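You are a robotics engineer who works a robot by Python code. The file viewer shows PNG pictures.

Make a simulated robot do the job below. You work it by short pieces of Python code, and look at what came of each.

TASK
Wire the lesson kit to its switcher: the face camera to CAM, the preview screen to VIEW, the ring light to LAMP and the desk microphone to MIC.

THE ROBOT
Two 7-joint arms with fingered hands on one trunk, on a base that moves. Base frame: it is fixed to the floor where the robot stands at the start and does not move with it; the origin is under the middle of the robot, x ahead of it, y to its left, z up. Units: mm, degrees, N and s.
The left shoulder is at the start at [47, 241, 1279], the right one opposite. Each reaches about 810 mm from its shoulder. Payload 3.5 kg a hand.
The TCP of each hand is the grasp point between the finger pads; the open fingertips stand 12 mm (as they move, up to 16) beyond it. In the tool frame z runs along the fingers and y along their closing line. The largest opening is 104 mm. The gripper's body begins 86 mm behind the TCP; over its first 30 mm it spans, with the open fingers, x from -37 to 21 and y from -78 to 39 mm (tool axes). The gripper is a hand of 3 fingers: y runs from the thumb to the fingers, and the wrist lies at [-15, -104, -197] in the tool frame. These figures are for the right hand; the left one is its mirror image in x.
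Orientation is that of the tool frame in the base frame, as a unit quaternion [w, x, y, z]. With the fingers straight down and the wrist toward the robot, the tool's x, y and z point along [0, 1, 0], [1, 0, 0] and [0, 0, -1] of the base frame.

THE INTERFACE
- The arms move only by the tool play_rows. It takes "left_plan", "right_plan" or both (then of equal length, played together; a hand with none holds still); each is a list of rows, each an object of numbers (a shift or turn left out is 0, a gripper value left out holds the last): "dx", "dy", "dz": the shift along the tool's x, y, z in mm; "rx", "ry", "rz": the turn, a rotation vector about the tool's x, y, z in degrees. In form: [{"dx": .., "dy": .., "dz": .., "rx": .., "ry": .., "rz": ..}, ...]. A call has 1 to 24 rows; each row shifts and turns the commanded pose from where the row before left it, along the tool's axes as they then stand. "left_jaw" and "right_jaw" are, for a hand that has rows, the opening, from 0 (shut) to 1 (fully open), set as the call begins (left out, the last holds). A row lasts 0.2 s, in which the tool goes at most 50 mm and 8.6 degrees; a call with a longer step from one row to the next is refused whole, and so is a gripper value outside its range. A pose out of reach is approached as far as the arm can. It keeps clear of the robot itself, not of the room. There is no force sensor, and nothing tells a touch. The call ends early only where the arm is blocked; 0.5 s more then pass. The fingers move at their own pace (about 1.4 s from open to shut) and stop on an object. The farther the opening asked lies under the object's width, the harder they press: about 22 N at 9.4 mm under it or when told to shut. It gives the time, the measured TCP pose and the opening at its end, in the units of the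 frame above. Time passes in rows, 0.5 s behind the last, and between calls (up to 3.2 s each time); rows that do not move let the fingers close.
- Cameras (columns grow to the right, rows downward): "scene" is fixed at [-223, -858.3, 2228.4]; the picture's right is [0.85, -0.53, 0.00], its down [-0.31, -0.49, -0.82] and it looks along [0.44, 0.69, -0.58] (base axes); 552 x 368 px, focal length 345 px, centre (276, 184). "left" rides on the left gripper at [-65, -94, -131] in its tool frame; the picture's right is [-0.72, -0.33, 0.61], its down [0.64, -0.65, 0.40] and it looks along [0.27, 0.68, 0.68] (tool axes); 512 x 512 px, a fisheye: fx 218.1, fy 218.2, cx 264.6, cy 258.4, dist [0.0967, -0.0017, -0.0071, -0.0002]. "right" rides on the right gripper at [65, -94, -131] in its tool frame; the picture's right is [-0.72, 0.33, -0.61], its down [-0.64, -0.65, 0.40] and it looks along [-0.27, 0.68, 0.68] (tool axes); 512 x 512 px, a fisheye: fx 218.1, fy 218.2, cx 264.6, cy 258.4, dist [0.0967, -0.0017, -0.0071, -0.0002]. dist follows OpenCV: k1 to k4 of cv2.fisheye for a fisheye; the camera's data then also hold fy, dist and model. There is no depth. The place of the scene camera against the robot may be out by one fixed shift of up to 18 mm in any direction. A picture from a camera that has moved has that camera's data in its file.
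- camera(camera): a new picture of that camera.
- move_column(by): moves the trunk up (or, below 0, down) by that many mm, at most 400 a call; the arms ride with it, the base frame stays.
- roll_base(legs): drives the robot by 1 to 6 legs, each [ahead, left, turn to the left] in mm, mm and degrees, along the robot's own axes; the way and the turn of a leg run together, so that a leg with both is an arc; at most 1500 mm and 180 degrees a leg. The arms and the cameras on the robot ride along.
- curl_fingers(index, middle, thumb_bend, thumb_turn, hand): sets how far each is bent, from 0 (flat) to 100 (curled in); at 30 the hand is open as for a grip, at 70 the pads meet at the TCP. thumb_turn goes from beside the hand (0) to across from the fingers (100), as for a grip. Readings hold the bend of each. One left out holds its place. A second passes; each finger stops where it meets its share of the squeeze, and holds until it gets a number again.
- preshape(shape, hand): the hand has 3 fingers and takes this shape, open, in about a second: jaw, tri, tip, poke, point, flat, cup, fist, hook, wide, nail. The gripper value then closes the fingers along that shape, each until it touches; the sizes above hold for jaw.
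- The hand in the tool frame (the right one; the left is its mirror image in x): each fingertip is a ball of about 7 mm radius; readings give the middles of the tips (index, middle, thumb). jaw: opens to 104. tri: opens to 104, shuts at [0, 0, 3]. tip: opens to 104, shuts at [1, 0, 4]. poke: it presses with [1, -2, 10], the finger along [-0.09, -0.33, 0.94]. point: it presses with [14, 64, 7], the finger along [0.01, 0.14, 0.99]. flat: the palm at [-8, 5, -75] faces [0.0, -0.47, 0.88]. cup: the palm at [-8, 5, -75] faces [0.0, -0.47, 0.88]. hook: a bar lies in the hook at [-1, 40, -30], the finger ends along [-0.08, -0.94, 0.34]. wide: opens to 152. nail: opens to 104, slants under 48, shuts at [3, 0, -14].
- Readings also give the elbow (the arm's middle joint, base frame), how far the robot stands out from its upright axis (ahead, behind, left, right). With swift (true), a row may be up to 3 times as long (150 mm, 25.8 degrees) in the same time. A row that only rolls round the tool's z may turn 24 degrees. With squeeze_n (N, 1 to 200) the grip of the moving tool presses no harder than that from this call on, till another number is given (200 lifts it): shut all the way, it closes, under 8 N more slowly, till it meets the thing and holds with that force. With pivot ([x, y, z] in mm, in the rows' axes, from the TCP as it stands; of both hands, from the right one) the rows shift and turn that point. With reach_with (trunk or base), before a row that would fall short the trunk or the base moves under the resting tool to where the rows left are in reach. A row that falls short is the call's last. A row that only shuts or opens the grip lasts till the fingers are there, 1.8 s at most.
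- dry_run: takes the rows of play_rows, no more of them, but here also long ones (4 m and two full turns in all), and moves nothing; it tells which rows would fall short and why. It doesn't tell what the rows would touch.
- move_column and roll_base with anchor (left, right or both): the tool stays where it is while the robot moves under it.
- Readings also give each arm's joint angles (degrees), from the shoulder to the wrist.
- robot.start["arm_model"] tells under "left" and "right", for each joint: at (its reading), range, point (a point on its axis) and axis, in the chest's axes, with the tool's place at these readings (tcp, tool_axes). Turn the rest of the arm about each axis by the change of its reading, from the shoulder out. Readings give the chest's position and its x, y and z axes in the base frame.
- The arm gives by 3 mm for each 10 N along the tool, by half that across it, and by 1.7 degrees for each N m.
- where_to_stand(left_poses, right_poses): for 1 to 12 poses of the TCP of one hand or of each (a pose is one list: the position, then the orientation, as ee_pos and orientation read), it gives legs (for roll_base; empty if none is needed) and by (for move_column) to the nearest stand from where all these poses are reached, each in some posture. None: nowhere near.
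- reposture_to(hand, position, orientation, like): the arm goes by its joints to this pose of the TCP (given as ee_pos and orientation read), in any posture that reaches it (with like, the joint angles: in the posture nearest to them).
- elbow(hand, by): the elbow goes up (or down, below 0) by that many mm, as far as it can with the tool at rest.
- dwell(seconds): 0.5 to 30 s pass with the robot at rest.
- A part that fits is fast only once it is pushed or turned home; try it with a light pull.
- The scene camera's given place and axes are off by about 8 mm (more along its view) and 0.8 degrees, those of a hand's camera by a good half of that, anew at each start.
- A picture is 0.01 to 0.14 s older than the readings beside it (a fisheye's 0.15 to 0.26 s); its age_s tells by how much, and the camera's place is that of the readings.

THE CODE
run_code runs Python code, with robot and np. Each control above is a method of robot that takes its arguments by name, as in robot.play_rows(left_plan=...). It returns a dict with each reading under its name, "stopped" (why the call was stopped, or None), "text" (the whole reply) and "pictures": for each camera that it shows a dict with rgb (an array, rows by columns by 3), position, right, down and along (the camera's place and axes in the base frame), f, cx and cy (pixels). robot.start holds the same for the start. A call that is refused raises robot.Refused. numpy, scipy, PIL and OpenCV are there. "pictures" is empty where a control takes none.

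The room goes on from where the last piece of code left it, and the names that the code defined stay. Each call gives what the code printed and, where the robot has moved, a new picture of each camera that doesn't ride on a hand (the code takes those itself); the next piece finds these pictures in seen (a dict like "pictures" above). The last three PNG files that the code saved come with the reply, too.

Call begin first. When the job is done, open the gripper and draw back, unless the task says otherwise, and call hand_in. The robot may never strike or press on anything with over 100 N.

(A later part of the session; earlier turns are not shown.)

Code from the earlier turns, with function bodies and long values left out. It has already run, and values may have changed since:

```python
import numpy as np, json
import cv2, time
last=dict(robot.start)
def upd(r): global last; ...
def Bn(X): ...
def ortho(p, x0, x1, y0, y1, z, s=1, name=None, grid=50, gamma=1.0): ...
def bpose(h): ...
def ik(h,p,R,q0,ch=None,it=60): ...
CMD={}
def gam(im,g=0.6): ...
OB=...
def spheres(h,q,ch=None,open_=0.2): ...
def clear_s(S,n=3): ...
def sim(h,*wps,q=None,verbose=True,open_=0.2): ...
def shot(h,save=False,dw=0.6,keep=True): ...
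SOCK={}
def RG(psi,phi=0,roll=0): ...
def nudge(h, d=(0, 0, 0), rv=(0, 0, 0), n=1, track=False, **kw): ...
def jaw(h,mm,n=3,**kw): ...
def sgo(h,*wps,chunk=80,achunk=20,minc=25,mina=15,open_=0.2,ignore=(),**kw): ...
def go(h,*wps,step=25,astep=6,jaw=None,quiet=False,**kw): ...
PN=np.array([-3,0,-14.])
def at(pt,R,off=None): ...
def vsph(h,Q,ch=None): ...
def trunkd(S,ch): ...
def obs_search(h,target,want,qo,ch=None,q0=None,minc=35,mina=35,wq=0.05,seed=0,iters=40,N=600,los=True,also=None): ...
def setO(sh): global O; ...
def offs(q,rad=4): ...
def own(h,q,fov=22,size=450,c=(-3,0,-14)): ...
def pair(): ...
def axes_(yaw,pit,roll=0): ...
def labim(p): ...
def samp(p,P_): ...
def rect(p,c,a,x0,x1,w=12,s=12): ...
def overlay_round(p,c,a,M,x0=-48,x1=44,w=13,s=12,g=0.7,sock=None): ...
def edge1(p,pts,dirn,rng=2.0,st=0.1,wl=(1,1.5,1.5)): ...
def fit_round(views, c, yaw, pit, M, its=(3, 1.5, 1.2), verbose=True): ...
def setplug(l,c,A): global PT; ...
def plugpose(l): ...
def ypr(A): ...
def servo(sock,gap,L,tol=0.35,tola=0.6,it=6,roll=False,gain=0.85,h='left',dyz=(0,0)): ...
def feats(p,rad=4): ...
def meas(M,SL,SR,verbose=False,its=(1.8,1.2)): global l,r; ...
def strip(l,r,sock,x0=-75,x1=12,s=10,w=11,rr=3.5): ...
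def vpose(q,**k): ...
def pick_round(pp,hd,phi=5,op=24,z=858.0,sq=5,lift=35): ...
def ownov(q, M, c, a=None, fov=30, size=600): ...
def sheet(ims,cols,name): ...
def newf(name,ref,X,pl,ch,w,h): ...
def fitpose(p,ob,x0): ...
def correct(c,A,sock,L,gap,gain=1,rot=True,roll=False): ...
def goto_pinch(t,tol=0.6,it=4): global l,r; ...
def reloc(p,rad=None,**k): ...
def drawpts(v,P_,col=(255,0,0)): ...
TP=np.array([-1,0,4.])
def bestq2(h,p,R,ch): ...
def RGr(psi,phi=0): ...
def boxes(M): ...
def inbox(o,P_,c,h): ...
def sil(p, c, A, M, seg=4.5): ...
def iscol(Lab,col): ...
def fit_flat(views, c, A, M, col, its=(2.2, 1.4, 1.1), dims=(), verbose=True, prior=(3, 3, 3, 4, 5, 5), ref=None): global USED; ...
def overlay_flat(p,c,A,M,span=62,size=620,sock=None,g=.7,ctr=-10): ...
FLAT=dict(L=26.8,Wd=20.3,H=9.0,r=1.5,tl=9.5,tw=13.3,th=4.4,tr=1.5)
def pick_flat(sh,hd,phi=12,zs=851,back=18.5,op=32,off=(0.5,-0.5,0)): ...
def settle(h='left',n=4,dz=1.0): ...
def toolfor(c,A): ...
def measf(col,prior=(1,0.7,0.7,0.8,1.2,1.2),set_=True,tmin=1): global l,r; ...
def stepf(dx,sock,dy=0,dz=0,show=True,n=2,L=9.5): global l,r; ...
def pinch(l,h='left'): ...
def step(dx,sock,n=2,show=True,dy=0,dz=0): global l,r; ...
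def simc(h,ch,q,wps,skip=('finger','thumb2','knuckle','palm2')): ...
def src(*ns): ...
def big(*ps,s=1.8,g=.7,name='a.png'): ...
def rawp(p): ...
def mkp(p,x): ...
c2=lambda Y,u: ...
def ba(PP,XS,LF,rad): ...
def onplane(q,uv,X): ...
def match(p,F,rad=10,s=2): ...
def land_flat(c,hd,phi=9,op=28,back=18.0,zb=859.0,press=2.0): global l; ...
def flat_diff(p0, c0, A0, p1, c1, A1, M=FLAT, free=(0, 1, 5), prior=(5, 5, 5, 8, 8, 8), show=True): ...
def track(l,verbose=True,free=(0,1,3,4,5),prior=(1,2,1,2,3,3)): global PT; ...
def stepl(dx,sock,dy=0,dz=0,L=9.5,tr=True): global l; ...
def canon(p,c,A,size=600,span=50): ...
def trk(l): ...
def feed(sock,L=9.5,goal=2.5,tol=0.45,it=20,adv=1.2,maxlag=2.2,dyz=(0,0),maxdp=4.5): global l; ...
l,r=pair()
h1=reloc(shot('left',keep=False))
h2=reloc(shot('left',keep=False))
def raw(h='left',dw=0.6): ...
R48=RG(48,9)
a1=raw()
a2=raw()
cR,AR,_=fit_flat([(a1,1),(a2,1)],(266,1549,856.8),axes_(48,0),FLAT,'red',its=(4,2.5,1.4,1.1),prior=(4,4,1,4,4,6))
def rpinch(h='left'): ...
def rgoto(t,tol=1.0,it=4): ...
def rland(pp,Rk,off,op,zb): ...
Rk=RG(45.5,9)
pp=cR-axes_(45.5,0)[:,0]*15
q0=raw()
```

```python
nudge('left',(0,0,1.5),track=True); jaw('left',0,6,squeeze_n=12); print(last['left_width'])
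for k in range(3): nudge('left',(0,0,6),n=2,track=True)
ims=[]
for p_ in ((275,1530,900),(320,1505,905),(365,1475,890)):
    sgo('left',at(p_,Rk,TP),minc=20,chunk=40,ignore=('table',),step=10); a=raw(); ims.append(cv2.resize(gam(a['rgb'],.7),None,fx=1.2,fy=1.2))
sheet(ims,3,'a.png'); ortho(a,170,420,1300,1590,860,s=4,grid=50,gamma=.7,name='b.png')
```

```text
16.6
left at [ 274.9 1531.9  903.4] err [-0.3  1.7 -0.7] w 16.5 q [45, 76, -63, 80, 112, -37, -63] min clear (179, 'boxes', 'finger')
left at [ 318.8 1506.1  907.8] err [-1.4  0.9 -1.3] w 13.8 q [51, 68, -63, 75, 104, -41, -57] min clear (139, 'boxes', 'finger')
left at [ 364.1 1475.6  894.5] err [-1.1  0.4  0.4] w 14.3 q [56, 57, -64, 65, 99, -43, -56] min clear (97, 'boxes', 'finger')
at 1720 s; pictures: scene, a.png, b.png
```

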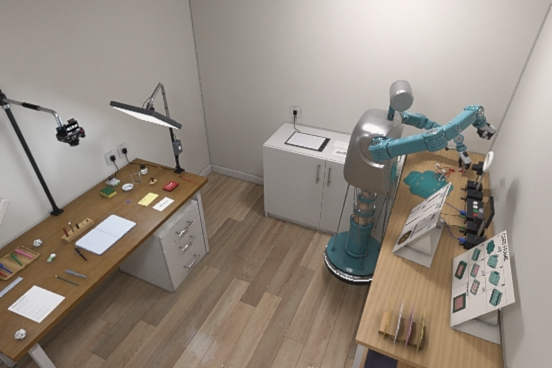

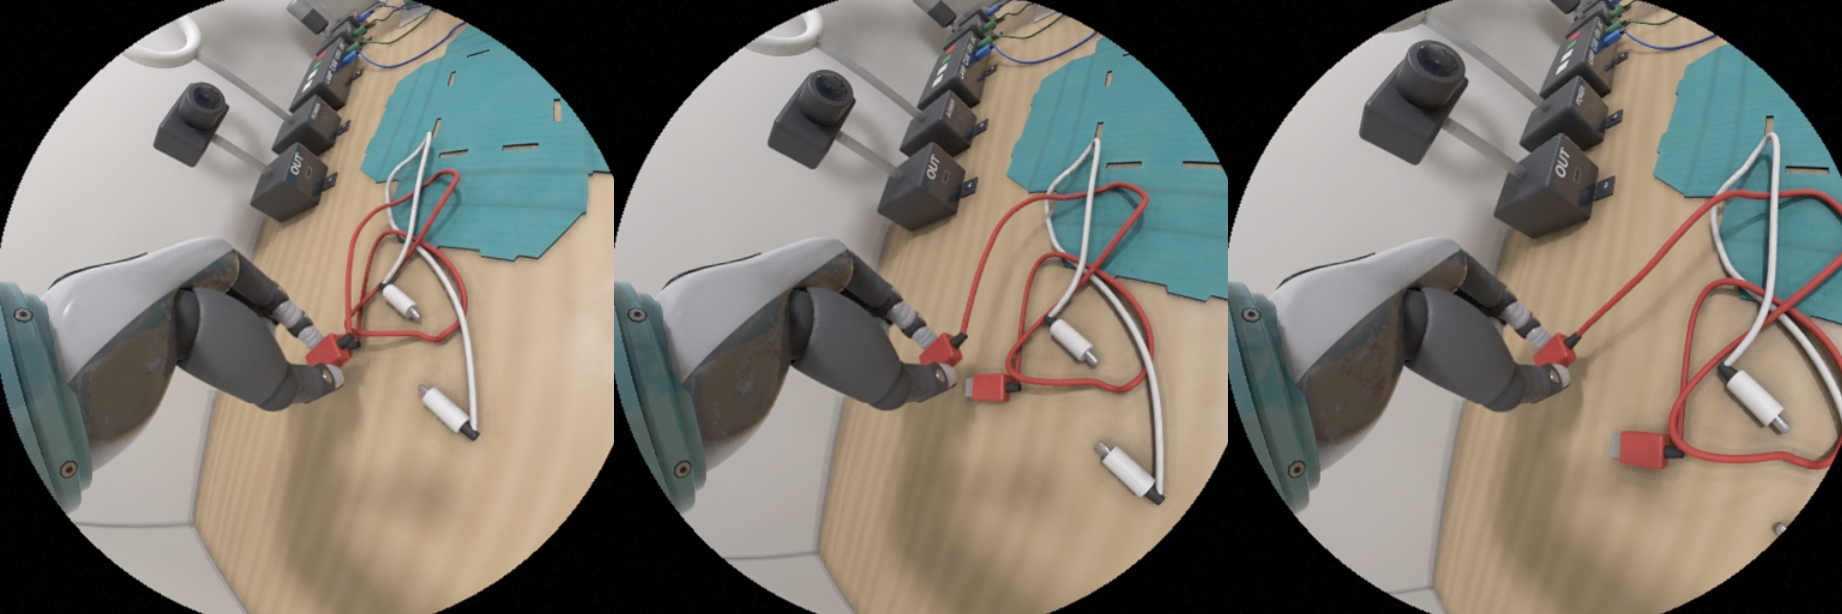

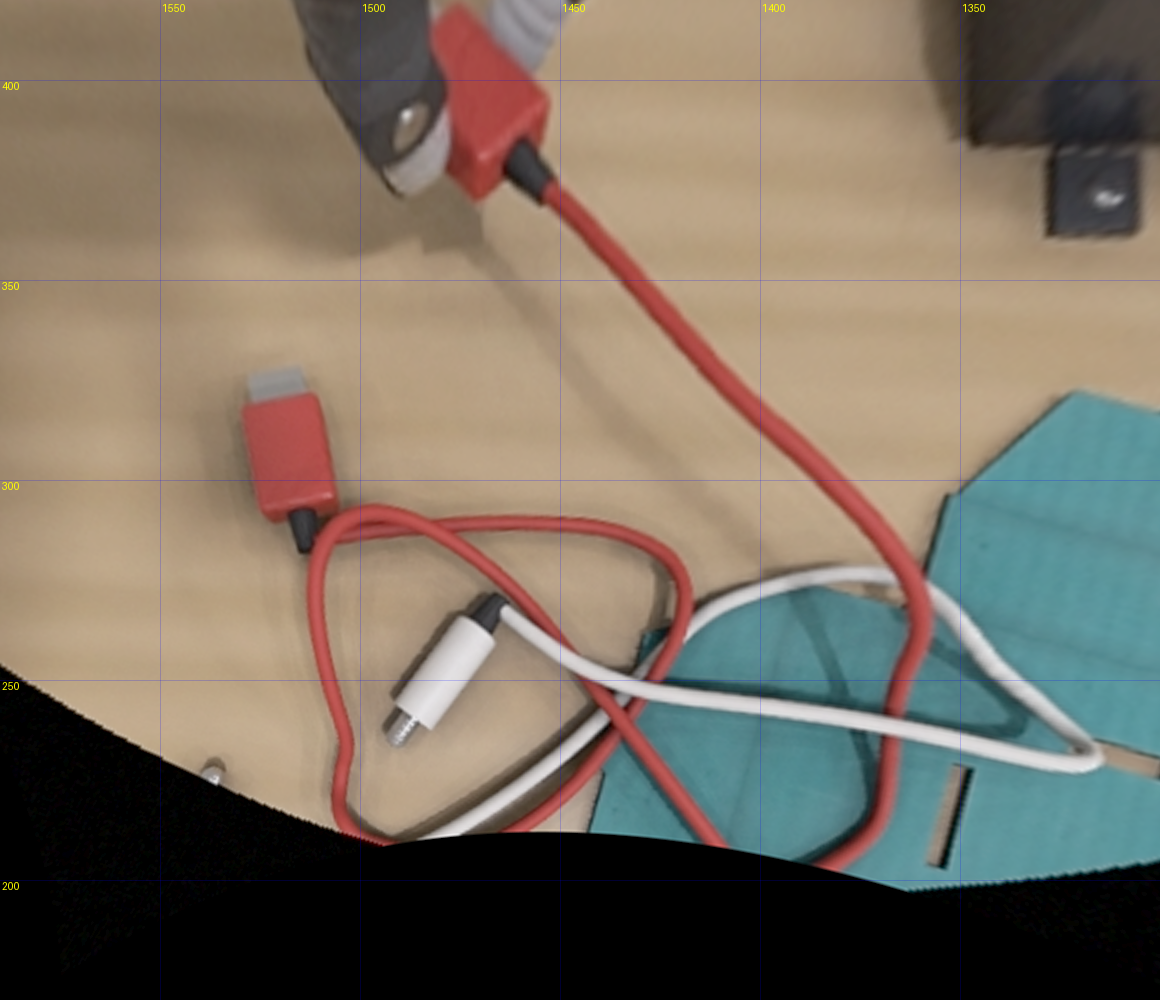

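```python
go('left',at((367,1474,866),Rk,TP),step=6,quiet=True); go('left',at((367,1474,858.5),Rk,TP),step=2.5); print(rpinch())
jaw('left',29,5); go('left',at((367,1474,885),Rk,TP),step=6,quiet=True); sgo('left',at((340,1470,925),Rk,TP),minc=20,ignore=('table',)); a=raw(); big(a)
q_=sim('left',at((290,1470,925),RG(70,7)),at((260,1475,915),RG(100,7)),at((252,1478,900),RG(143,7)),at((252,1478,858),RG(143,7)),at((252,1478,910),RG(143,7)),at((250,1400,950),RG(110,7)),at((250,1320,950),RG(60,7)),at((290,1240,920),RG(20,7)),at((350,1196,881),RG(0,7)))
```

```text
left at [ 368.2 1477.   862.4] err [ 1.   2.8 -0.2] [-0.2 -0.2  0.3] w 14.2
[ 367.6 1477.5  858.9]
left at [ 339.4 1473.4  932.9] err [-0.8  3.1  3.8] w 31.1 q [57, 65, -66, 78, 97, -43, -46] min clear (99, 'camhead', 'knuckle')
[ 291.6 1474.4  911.5] ok q [52, 74, -71, 97, 62, -33, 10] margin 47 clear (71, 'table', 'finger') arms (425, 'upper', 'cam')
[ 259.2 1479.6  901.5] ok q [45, 75, -68, 109, 31, -53, 62] margin 35 clear (61, 'table', 'finger') arms (430, 'upper', 'cam')
[ 248.3 1480.8  886.5] ok q [44, 62, -64, 105, 27, -88, 97] margin 27 clear (46, 'table', 'finger') arms (405, 'wrist', 'finger')
[ 248.3 1480.8  844.5] ok q [42, 58, -66, 99, 23, -83, 98] margin 32 clear (4, 'table', 'finger') arms (425, 'upper', 'cam')
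[ 248.3 1480.8  896.5] ok q [45, 62, -64, 106, 28, -89, 96] margin 26 clear (30, 'table', 'finger') arms (400, 'fore', 'finger')
[ 248.4 1404.4  936.5] ok q [48, 67, -66, 121, 27, -79, 76] margin 23 clear (66, 'table', 'finger') arms (366, 'wrist', 'thumb2')
[ 252.3 1324.1  936.5] ok q [54, 68, -72, 120, 43, -49, 30] margin 24 clear (84, 'camhead', 'knuckle') arms (368, 'wrist', 'thumb2')
[ 294.4 1241.6  906.5] ok q [64, 51, -81, 96, 83, -42, -34] margin 48 clear (66, 'camhead', 'palm') arms (334, 'wrist', 'finger')
[ 354.7 1196.   867.5] ok q [65, 28, -78, 59, 104, -54, -77] margin 51 clear (-11, 'camhead', 'wrist') arms (321, 'wrist', 'finger')
at 1728 s; pictures: scene, a.png
```

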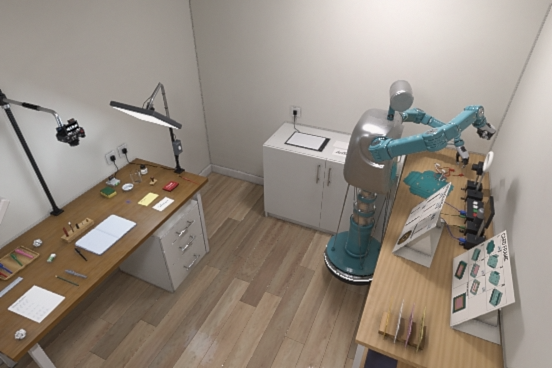

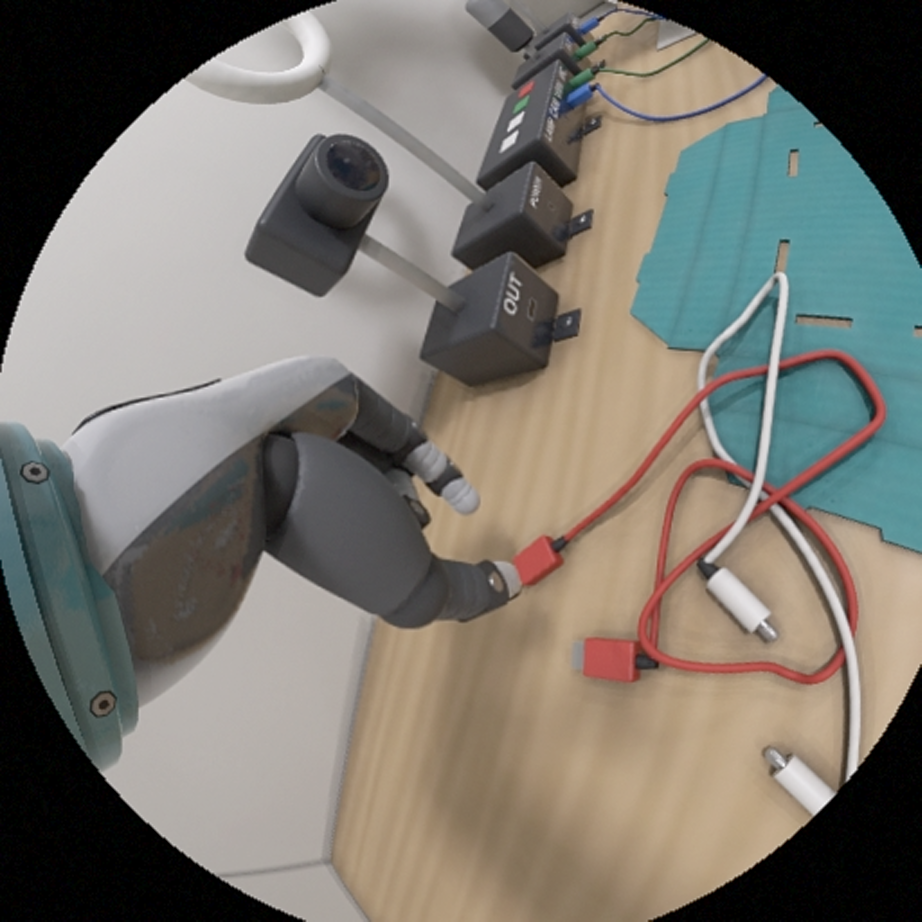

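```python
for k in OB: print(k,np.round(OB[k].min(0)),np.round(OB[k].max(0)))
q0_=np.array([60,40,-78,75,95,-45,-55.])
for s_,off,back in(('POWER',PN,18),('LAMP',PN,18),('CAM',TP,18),('CAMERA',TP,18)):
    for phi in (9,15,20,25,30):
        p,R=at(SOCK[s_]-(back,0,0),RG(0,phi),off); q,ok=ik('left',p,R,q0_,it=300)
        print(s_,phi,ok,np.round(q).astype(int).tolist(),[x for x in clear_s(spheres('left',q,open_=0.2),14) if x[1] not in('table','boxes')][:3])
```

```text
card [ 50. 524. 853.] [ 272.  947. 1113.]
card2 [330. 230. 853.] [ 490.  632. 1113.]
boxes [390. 723. 851.] [ 480. 1341.  912.]
ring [ 432. 1137. 1083.] [ 442. 1253. 1199.]
stalks [433. 752. 911.] [ 445. 1312. 1085.]
camhead [ 378. 1265. 1000.] [ 456. 1347. 1058.]
mic [418. 846. 930.] [ 458.  886. 1032.]
screen [ 428.  684. 1048.] [ 446.  834. 1152.]
wall [-500.  300.  851.] [ 545. 1850. 1600.]
cab [-500. 1345.  600.] [ -20. 1842.  885.]
POWER 9 True [65, 24, -75, 51, 103, -56, -82] [(-25, 'camhead', 'wrist'), (33, 'stalks', 'roll'), (62, 'ring', 'wrist')]
POWER 15 True [63, 28, -75, 60, 99, -49, -80] [(-11, 'camhead', 'roll'), (42, 'stalks', 'palm2'), (76, 'ring', 'wrist')]
POWER 20 True [62, 31, -75, 66, 96, -44, -79] [(-1, 'camhead', 'roll'), (47, 'stalks', 'finger'), (89, 'ring', 'roll')]
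POWER 25 True [60, 34, -76, 71, 92, -38, -78] [(10, 'camhead', 'roll'), (48, 'stalks', 'finger'), (99, 'ring', 'roll')]
POWER 30 True [59, 36, -77, 75, 88, -32, -76] [(21, 'camhead', 'roll'), (49, 'stalks', 'finger'), (110, 'ring', 'roll')]
LAMP 9 True [66, 12, -76, 47, 98, -52, -74] [(26, 'stalks', 'wrist'), (30, 'ring', 'wrist'), (36, 'camhead', 'wrist')]
LAMP 15 True [65, 16, -78, 56, 93, -45, -70] [(40, 'stalks', 'roll'), (47, 'camhead', 'wrist'), (49, 'ring', 'wrist')]
LAMP 20 True [64, 19, -80, 62, 88, -40, -66] [(52, 'stalks', 'roll'), (53, 'camhead', 'wrist'), (65, 'ring', 'wrist')]
LAMP 25 True [64, 21, -82, 67, 82, -34, -62] [(62, 'camhead', 'wrist'), (63, 'stalks', 'roll'), (81, 'ring', 'wrist')]
LAMP 30 True [64, 23, -85, 72, 75, -29, -56] [(72, 'camhead', 'wrist'), (75, 'stalks', 'palm'), (97, 'ring', 'wrist')]
CAM 9 True [68, 8, -78, 47, 95, -51, -67] [(32, 'ring', 'wrist'), (37, 'stalks', 'wrist'), (77, 'camhead', 'wrist')]
CAM 15 True [68, 12, -81, 57, 90, -44, -61] [(53, 'ring', 'wrist'), (56, 'stalks', 'wrist'), (85, 'camhead', 'fore')]
CAM 20 True [68, 15, -84, 64, 84, -39, -56] [(71, 'ring', 'wrist'), (73, 'stalks', 'wrist'), (91, 'camhead', 'fore')]
CAM 25 True [67, 17, -86, 69, 76, -34, -50] [(88, 'ring', 'wrist'), (88, 'stalks', 'roll'), (99, 'camhead', 'fore')]
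CAM 30 True [66, 19, -87, 74, 65, -30, -44] [(99, 'stalks', 'roll'), (105, 'ring', 'wrist'), (107, 'camhead', 'fore')]
CAMERA 9 True [65, 35, -71, 51, 109, -64, -93] [(-7, 'camhead', 'palm'), (40, 'stalks', 'palm2'), (128, 'ring', 'roll')]
CAMERA 15 True [62, 40, -70, 60, 107, -56, -92] [(0, 'camhead', 'palm'), (49, 'stalks', 'palm2'), (137, 'ring', 'roll')]
CAMERA 20 True [60, 43, -70, 66, 106, -50, -93] [(8, 'camhead', 'palm'), (53, 'stalks', 'finger'), (146, 'ring', 'roll')]
CAMERA 25 True [58, 46, -69, 72, 105, -45, -94] [(17, 'camhead', 'palm'), (56, 'stalks', 'finger'), (155, 'ring', 'roll')]
CAMERA 30 True [55, 48, -69, 76, 104, -39, -96] [(26, 'camhead', 'palm'), (58, 'stalks', 'finger'), (162, 'ring', 'palm2')]
at 1728 s; pictures: none, as the robot has not moved
```

```python
sgo('left',at((300,1470,950),RG(70,7),TP),minc=25,ignore=('table',))
upd(robot.preshape(shape='nail',hand='left')); jaw('left',24,5,squeeze_n=5)
sgo('left',at((275,1500,930),RG(110,7)),minc=25,ignore=('table',)); a1=raw()
sgo('left',at((262,1512,905),RG(140,7)),minc=25,ignore=('table',)); a2=raw()
BAR={'pin':(0,9.5,2.75,2.75),'body':(-27,0,5.7,5.7),'rel':(-37,-27,2.3,3.5)}
SB=[('body',s,a,b) for s in(1,-1) for a,b in((-24,-17),(-17,-10),(-10,-3))]+[('pin',s,3,8) for s in(1,-1)]+[('pin',0,9.5,1)]
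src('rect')
cW,yW,pW=fit_round([(a1,SB),(a2,SB)],(241,1487,857.5),145,0,BAR,its=(4,2.5,1.5,1.2))
sheet([overlay_round(p,cW,axes_(yW,pW)[:,0],BAR,x1=20) for p in (a1,a2)],2,'a.png'); big(a2,name='b.png')
```

```text
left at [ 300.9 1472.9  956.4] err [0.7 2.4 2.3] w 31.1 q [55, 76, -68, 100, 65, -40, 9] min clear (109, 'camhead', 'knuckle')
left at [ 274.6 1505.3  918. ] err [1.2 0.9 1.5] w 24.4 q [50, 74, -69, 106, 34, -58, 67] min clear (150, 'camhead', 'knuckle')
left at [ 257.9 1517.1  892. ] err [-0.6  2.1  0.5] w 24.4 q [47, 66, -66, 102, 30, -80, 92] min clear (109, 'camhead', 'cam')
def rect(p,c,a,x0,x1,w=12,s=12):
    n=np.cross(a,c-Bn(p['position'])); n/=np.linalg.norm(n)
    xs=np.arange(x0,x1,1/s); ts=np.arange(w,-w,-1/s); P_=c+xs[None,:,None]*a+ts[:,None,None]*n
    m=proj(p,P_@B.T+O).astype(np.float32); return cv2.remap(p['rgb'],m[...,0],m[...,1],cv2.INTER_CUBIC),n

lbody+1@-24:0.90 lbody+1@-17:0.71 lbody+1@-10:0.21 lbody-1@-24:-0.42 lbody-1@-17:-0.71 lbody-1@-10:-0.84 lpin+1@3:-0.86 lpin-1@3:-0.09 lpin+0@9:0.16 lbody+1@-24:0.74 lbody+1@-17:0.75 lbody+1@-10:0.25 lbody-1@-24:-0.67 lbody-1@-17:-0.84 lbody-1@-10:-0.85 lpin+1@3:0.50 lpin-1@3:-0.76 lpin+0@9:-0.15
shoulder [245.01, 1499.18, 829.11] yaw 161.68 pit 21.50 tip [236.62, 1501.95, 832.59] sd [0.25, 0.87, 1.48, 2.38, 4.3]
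at 1739 s; pictures: scene, a.png, b.png
```

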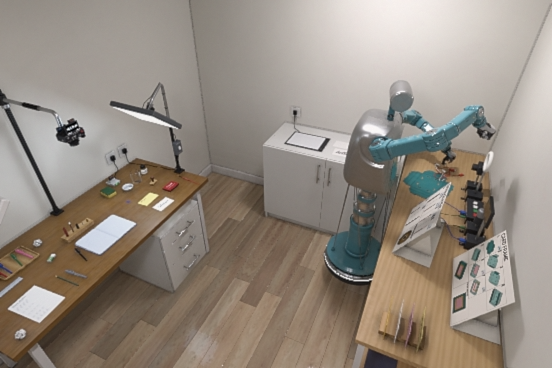

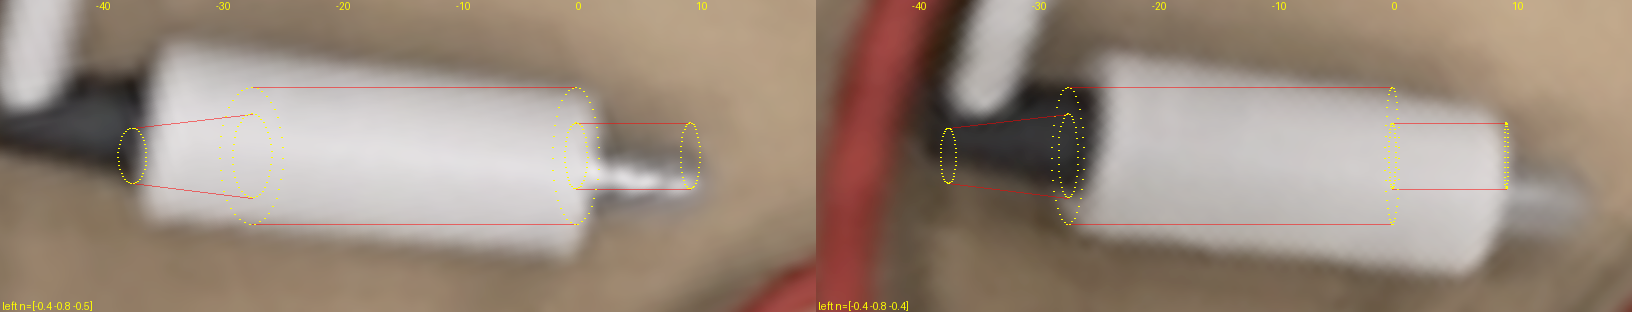

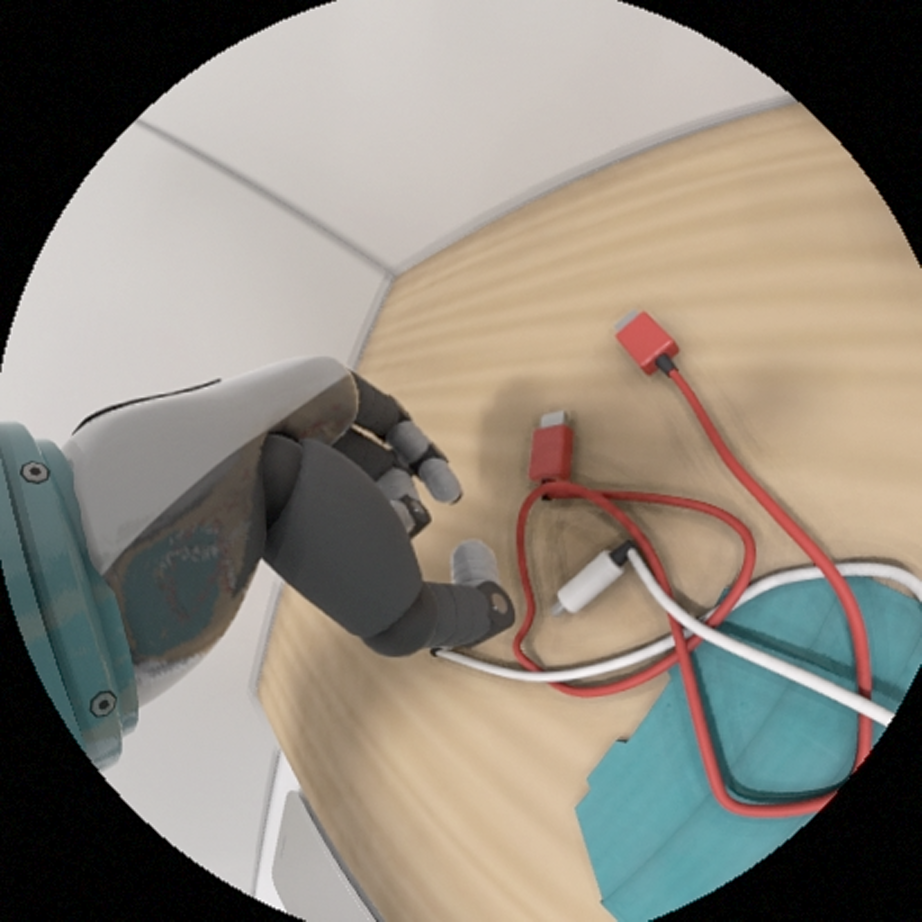

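```python
sheet([np.array(ortho(p,210,300,1430,1525,857.5,s=8,grid=10,gamma=.8)) for p in (a1,a2)],2,'a.png')
```

```text
at 1739 s; pictures: a.png
```

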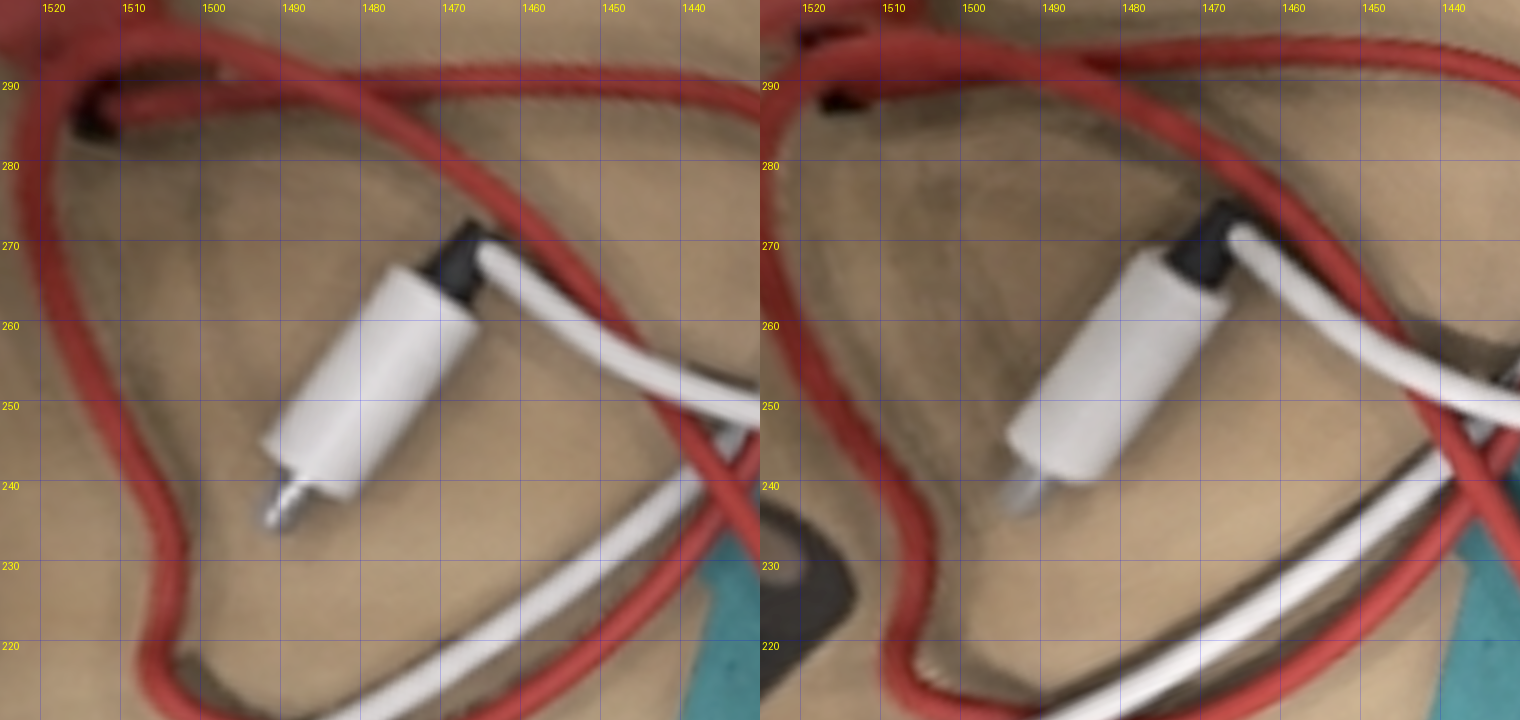

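```python
Rk=RG(145,7); pp=np.array([256.3,1478.6])
rland(pp,Rk,PN,24,858); q0=raw()
sheet([own('left',q0,fov=34,size=600)],2,'a.png')
```

```text
left at [ 251.6 1482.5  871.8] err [-0.8  1.2  2.3] w 24.4 q [46, 60, -67, 102, 27, -86, 99] min clear (93, 'camhead', 'cam')
z [862.2 859.8 859.  857.7 857.2 857.2] lag [1.2 0.4 1.1 1.3 2.3 3.8] xy err [2.2 0. ]
at 1745 s; pictures: scene, a.png
```

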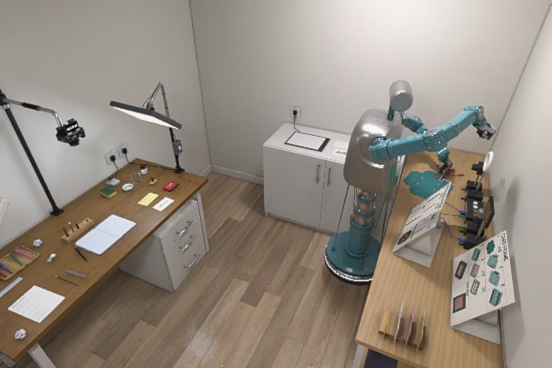

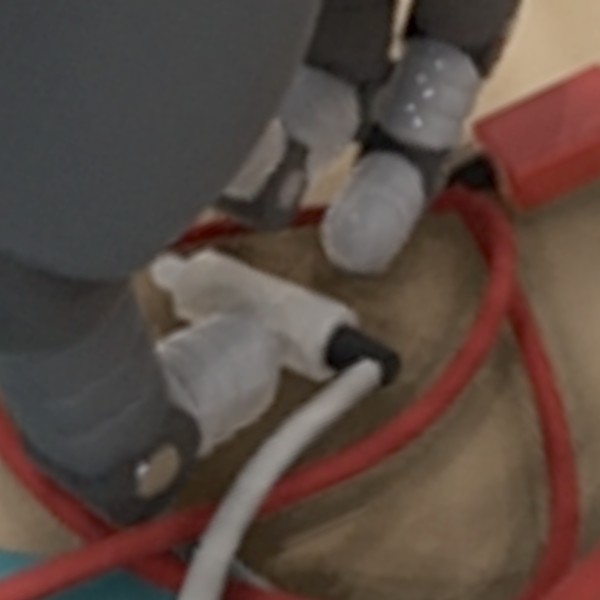

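```python
nudge('left',(0,0,1.5),track=True); jaw('left',0,8,squeeze_n=5); print(last['left_width']); q1=raw()
for k in range(4): nudge('left',(0,0,8),n=1,track=True)
q2=raw(); print(last['left_width'])
sheet([own('left',q1,fov=34,size=600),own('left',q2,fov=34,size=600)],2,'a.png'); big(q2,name='b.png')
qL=sim('left',at((255,1440,930),RG(125,7)),at((255,1370,965),RG(90,7)),at((265,1290,950),RG(50,7)))
obs_search('right',(235,1440,860),(230,1230,1200),qL,minc=40,mina=45,seed=1,wq=0.05)
```

```text
8.1
7.4
[ 252.3 1443.8  916.5] ok q [49, 65, -68, 114, 27, -83, 87] margin 30 clear (54, 'table', 'finger') arms (382, 'wrist', 'thumb2')
[ 255.  1374.7  951.5] ok q [54, 69, -70, 123, 32, -67, 61] margin 21 clear (84, 'table', 'finger') arms (362, 'wrist', 'thumb2')
[ 268.  1293.6  936.5] ok q [59, 63, -76, 115, 50, -46, 18] margin 29 clear (73, 'camhead', 'knuckle') arms (350, 'wrist', 'thumb2')
[100, -11, -105, 61, 100, -66, 61] {'cam': array([ 230., 1230., 1200.]), 'dist': 400, 'clear': 95, 'arms': 45, 'margin': 12, 'off': 38, 'mask': 123, 'J': 5} tcp [ 257. 1201. 1036.] z [-0.49, 0.06, -0.87]
at 1752 s; pictures: scene, a.png, b.png
```

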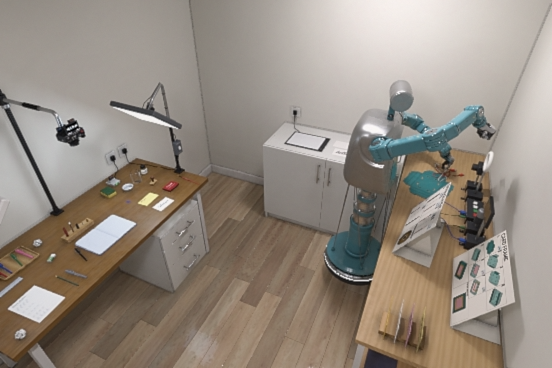

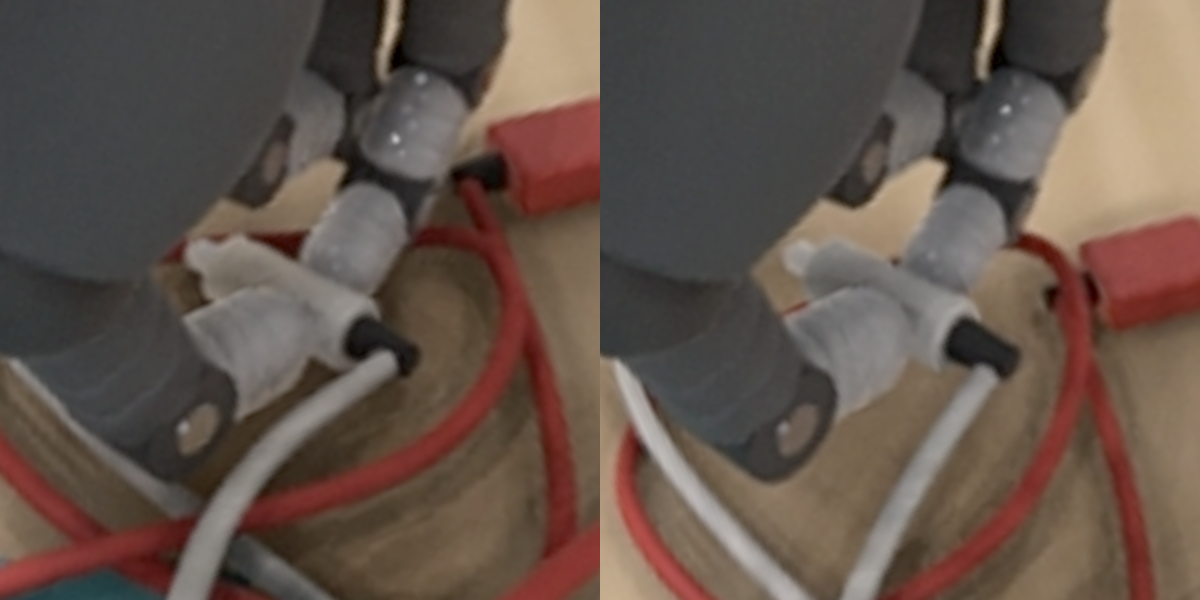

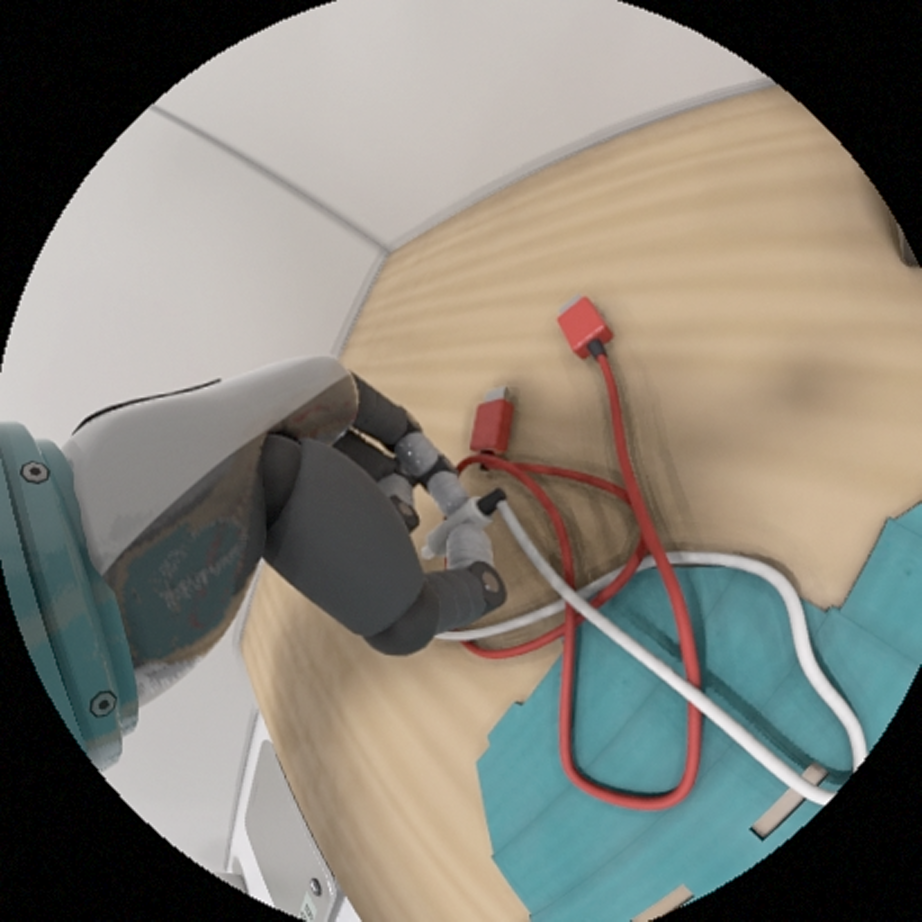

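```python
def look(tag=None,box=(140,420,1120,1600),s=2):
    global l,r
    r=raw('right'); l=raw('left',0)
    return [np.array(ortho(p,*box,860,s=s,grid=50,gamma=.7)) for p in (l,r)]
ims=[]
for w in (at((255,1440,935),RG(125,7)),at((255,1370,975),RG(90,7)),at((262,1295,965),RG(55,7))):
    sgo('left',w,minc=25,chunk=40,achunk=12,ignore=('table',),step=10,astep=4); ims+=look()
sheet(ims,2,'a.png'); big(l,r,name='b.png')
```

```text
left at [ 253.8 1443.2  922.6] err [ 1.5 -0.6  1.1] w 7.4 q [49, 66, -67, 115, 28, -83, 86] min clear (109, 'camhead', 'cam')
left at [ 255.2 1377.3  960.6] err [ 0.2  2.6 -0.9] w 7.4 q [54, 70, -69, 124, 34, -68, 60] min clear (85, 'camhead', 'knuckle')
left at [ 262.8 1301.4  952.9] err [-1.9  2.5  1.4] w 7.4 q [59, 65, -74, 119, 48, -50, 25] min clear (73, 'camhead', 'knuckle')
at 1762 s; pictures: scene, a.png, b.png
```

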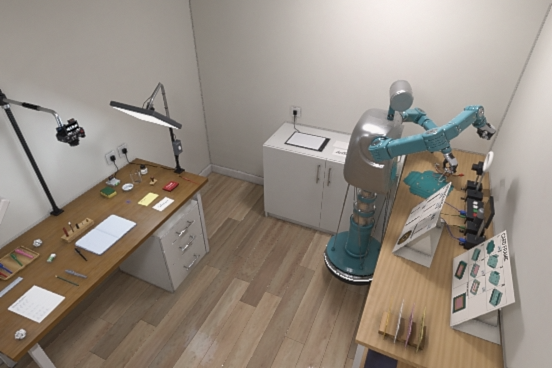

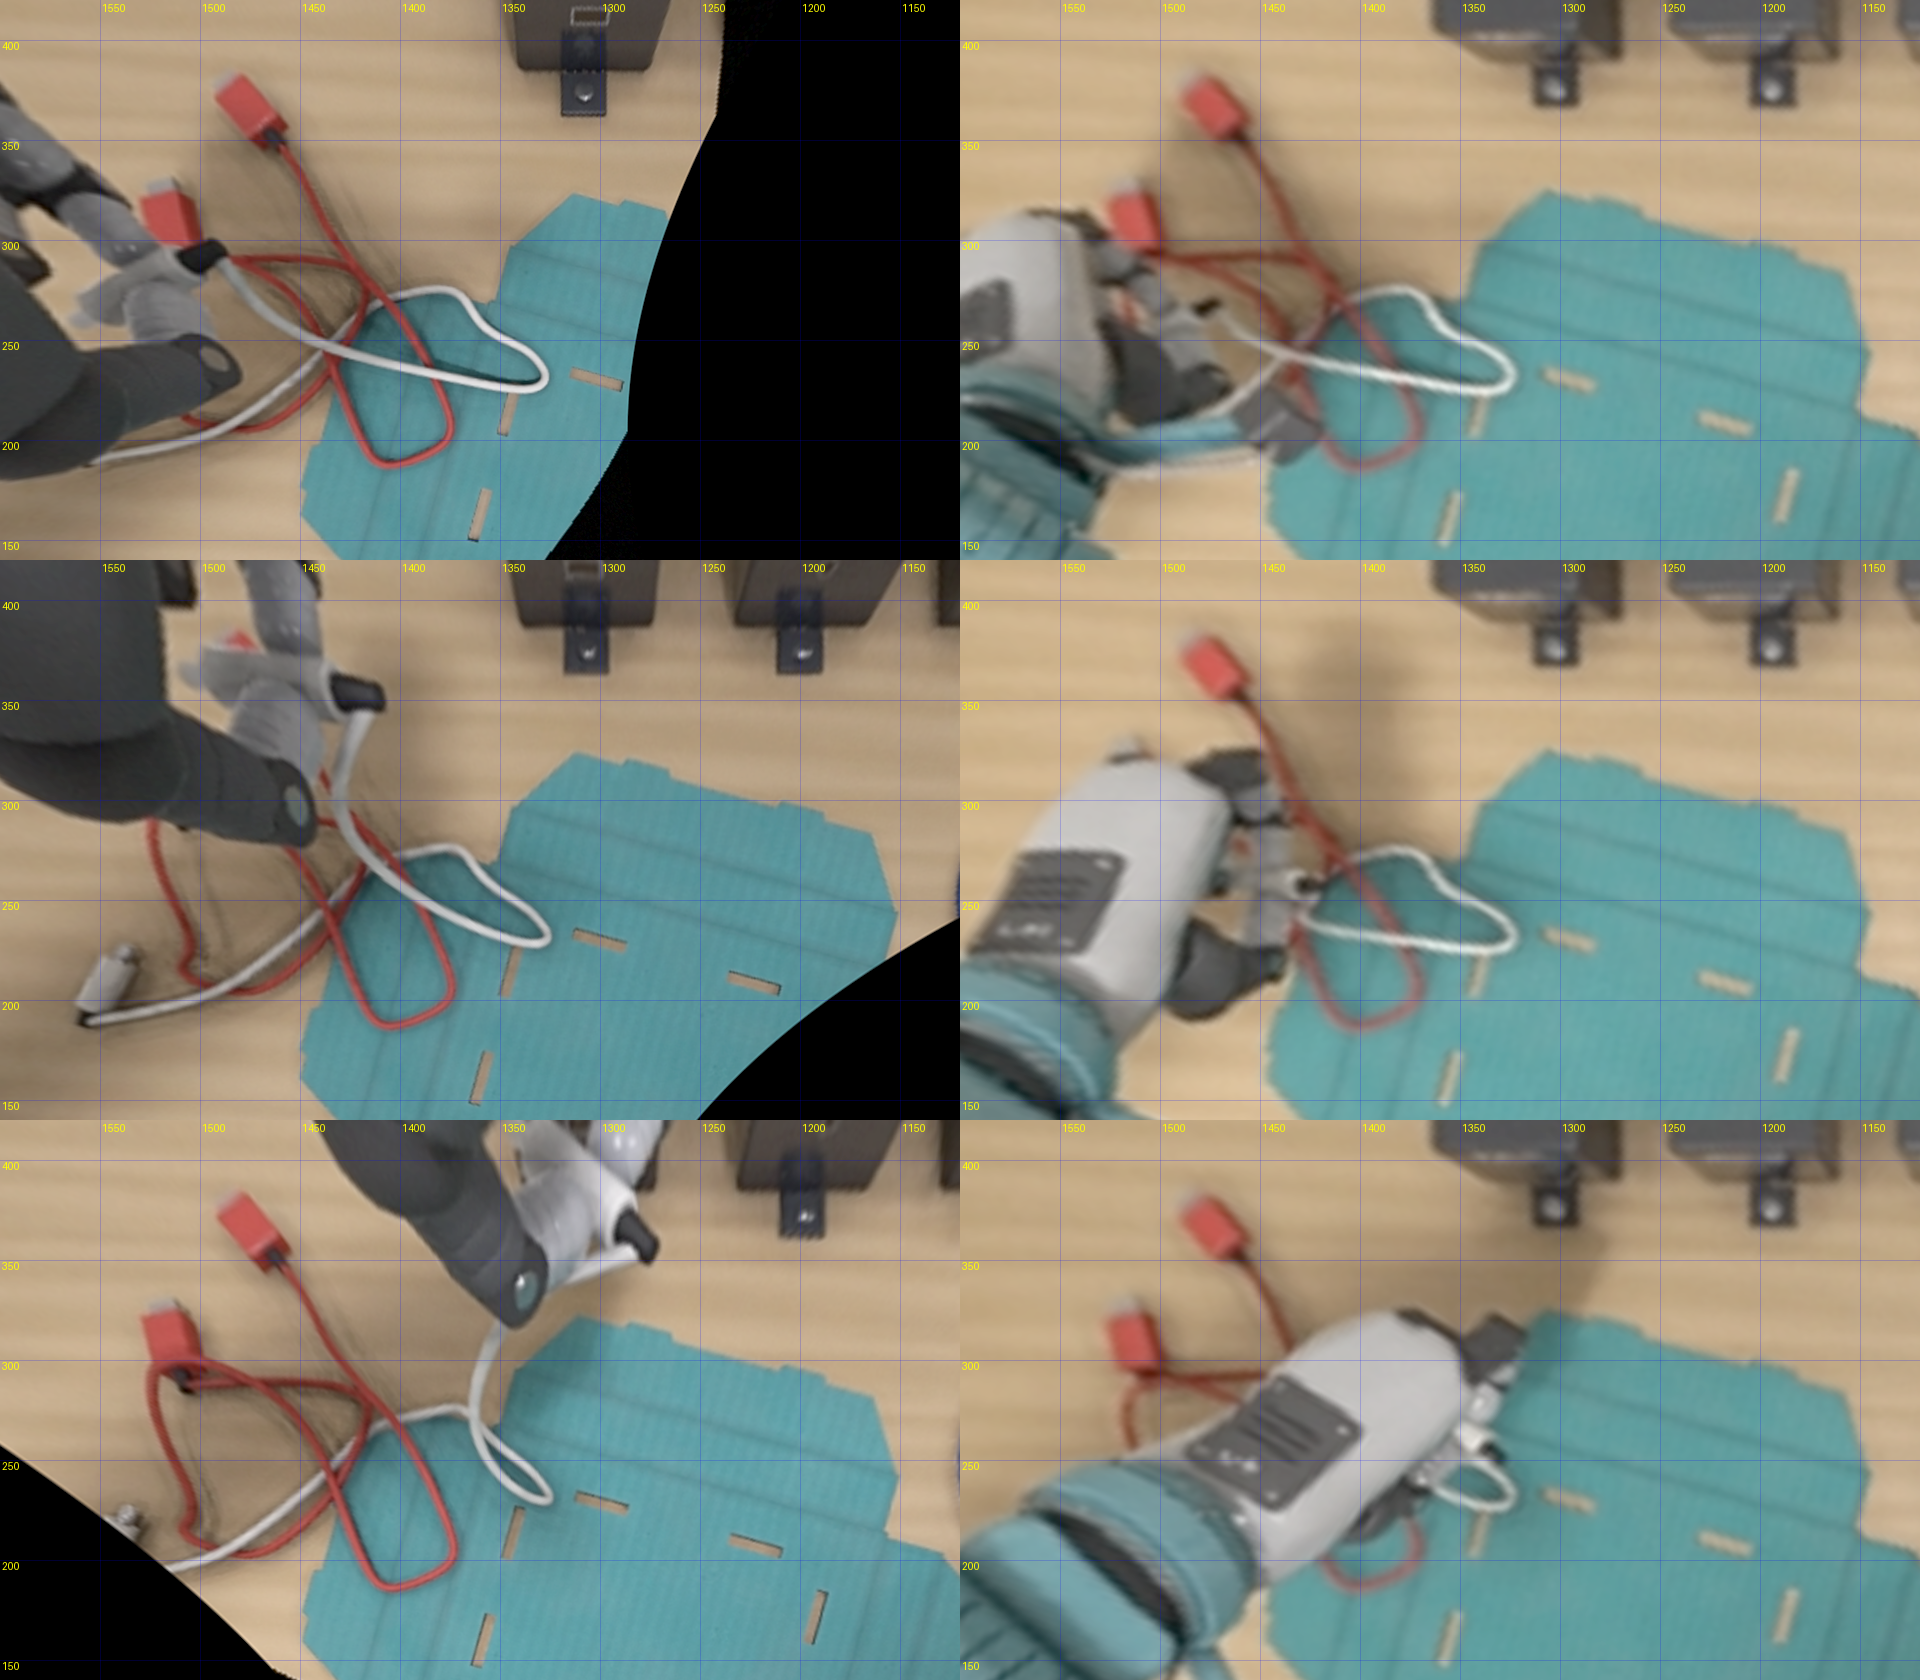

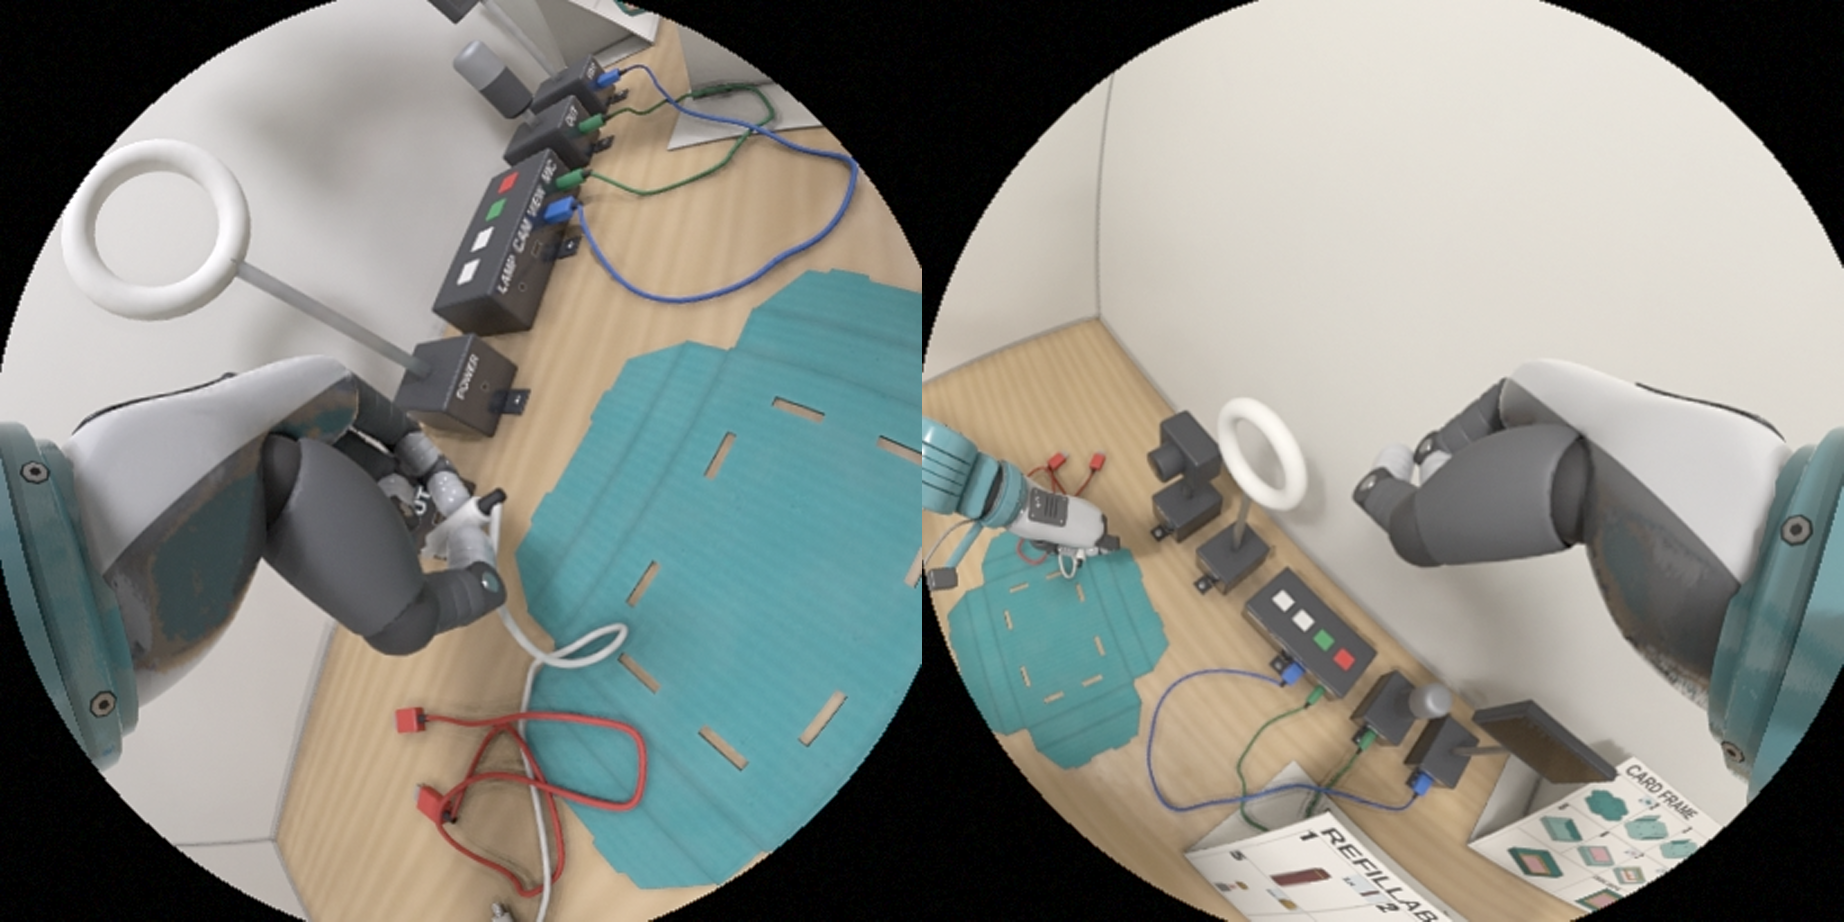

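```python
ims=[]
for w in (at((255,1240,955),RG(30,7)),at((250,1185,935),RG(10,7)),at((255,1135,915),RG(0,7))):
    sgo('left',w,minc=25,chunk=40,achunk=12,ignore=('table',),step=10,astep=4); ims+=look(box=(140,420,1100,1580))
sheet(ims,2,'a.png'); big(l,r,name='b.png')
```

```text
left at [ 260.1 1244.2  943.5] err [1.  1.9 2. ] w 7.4 q [63, 58, -78, 112, 67, -44, -8] min clear (81, 'camhead', 'knuckle')
left at [ 255.7 1186.3  920. ] err [ 1.   0.5 -1.5] w 7.1 q [64, 48, -81, 104, 80, -46, -32] min clear (102, 'camhead', 'roll')
left at [ 259.2 1137.4  902.6] err [-0.5  2.4  1.1] w 7.1 q [65, 38, -83, 95, 85, -47, -43] min clear (96, 'camhead', 'wrist')
at 1772 s; pictures: scene, a.png, b.png
```

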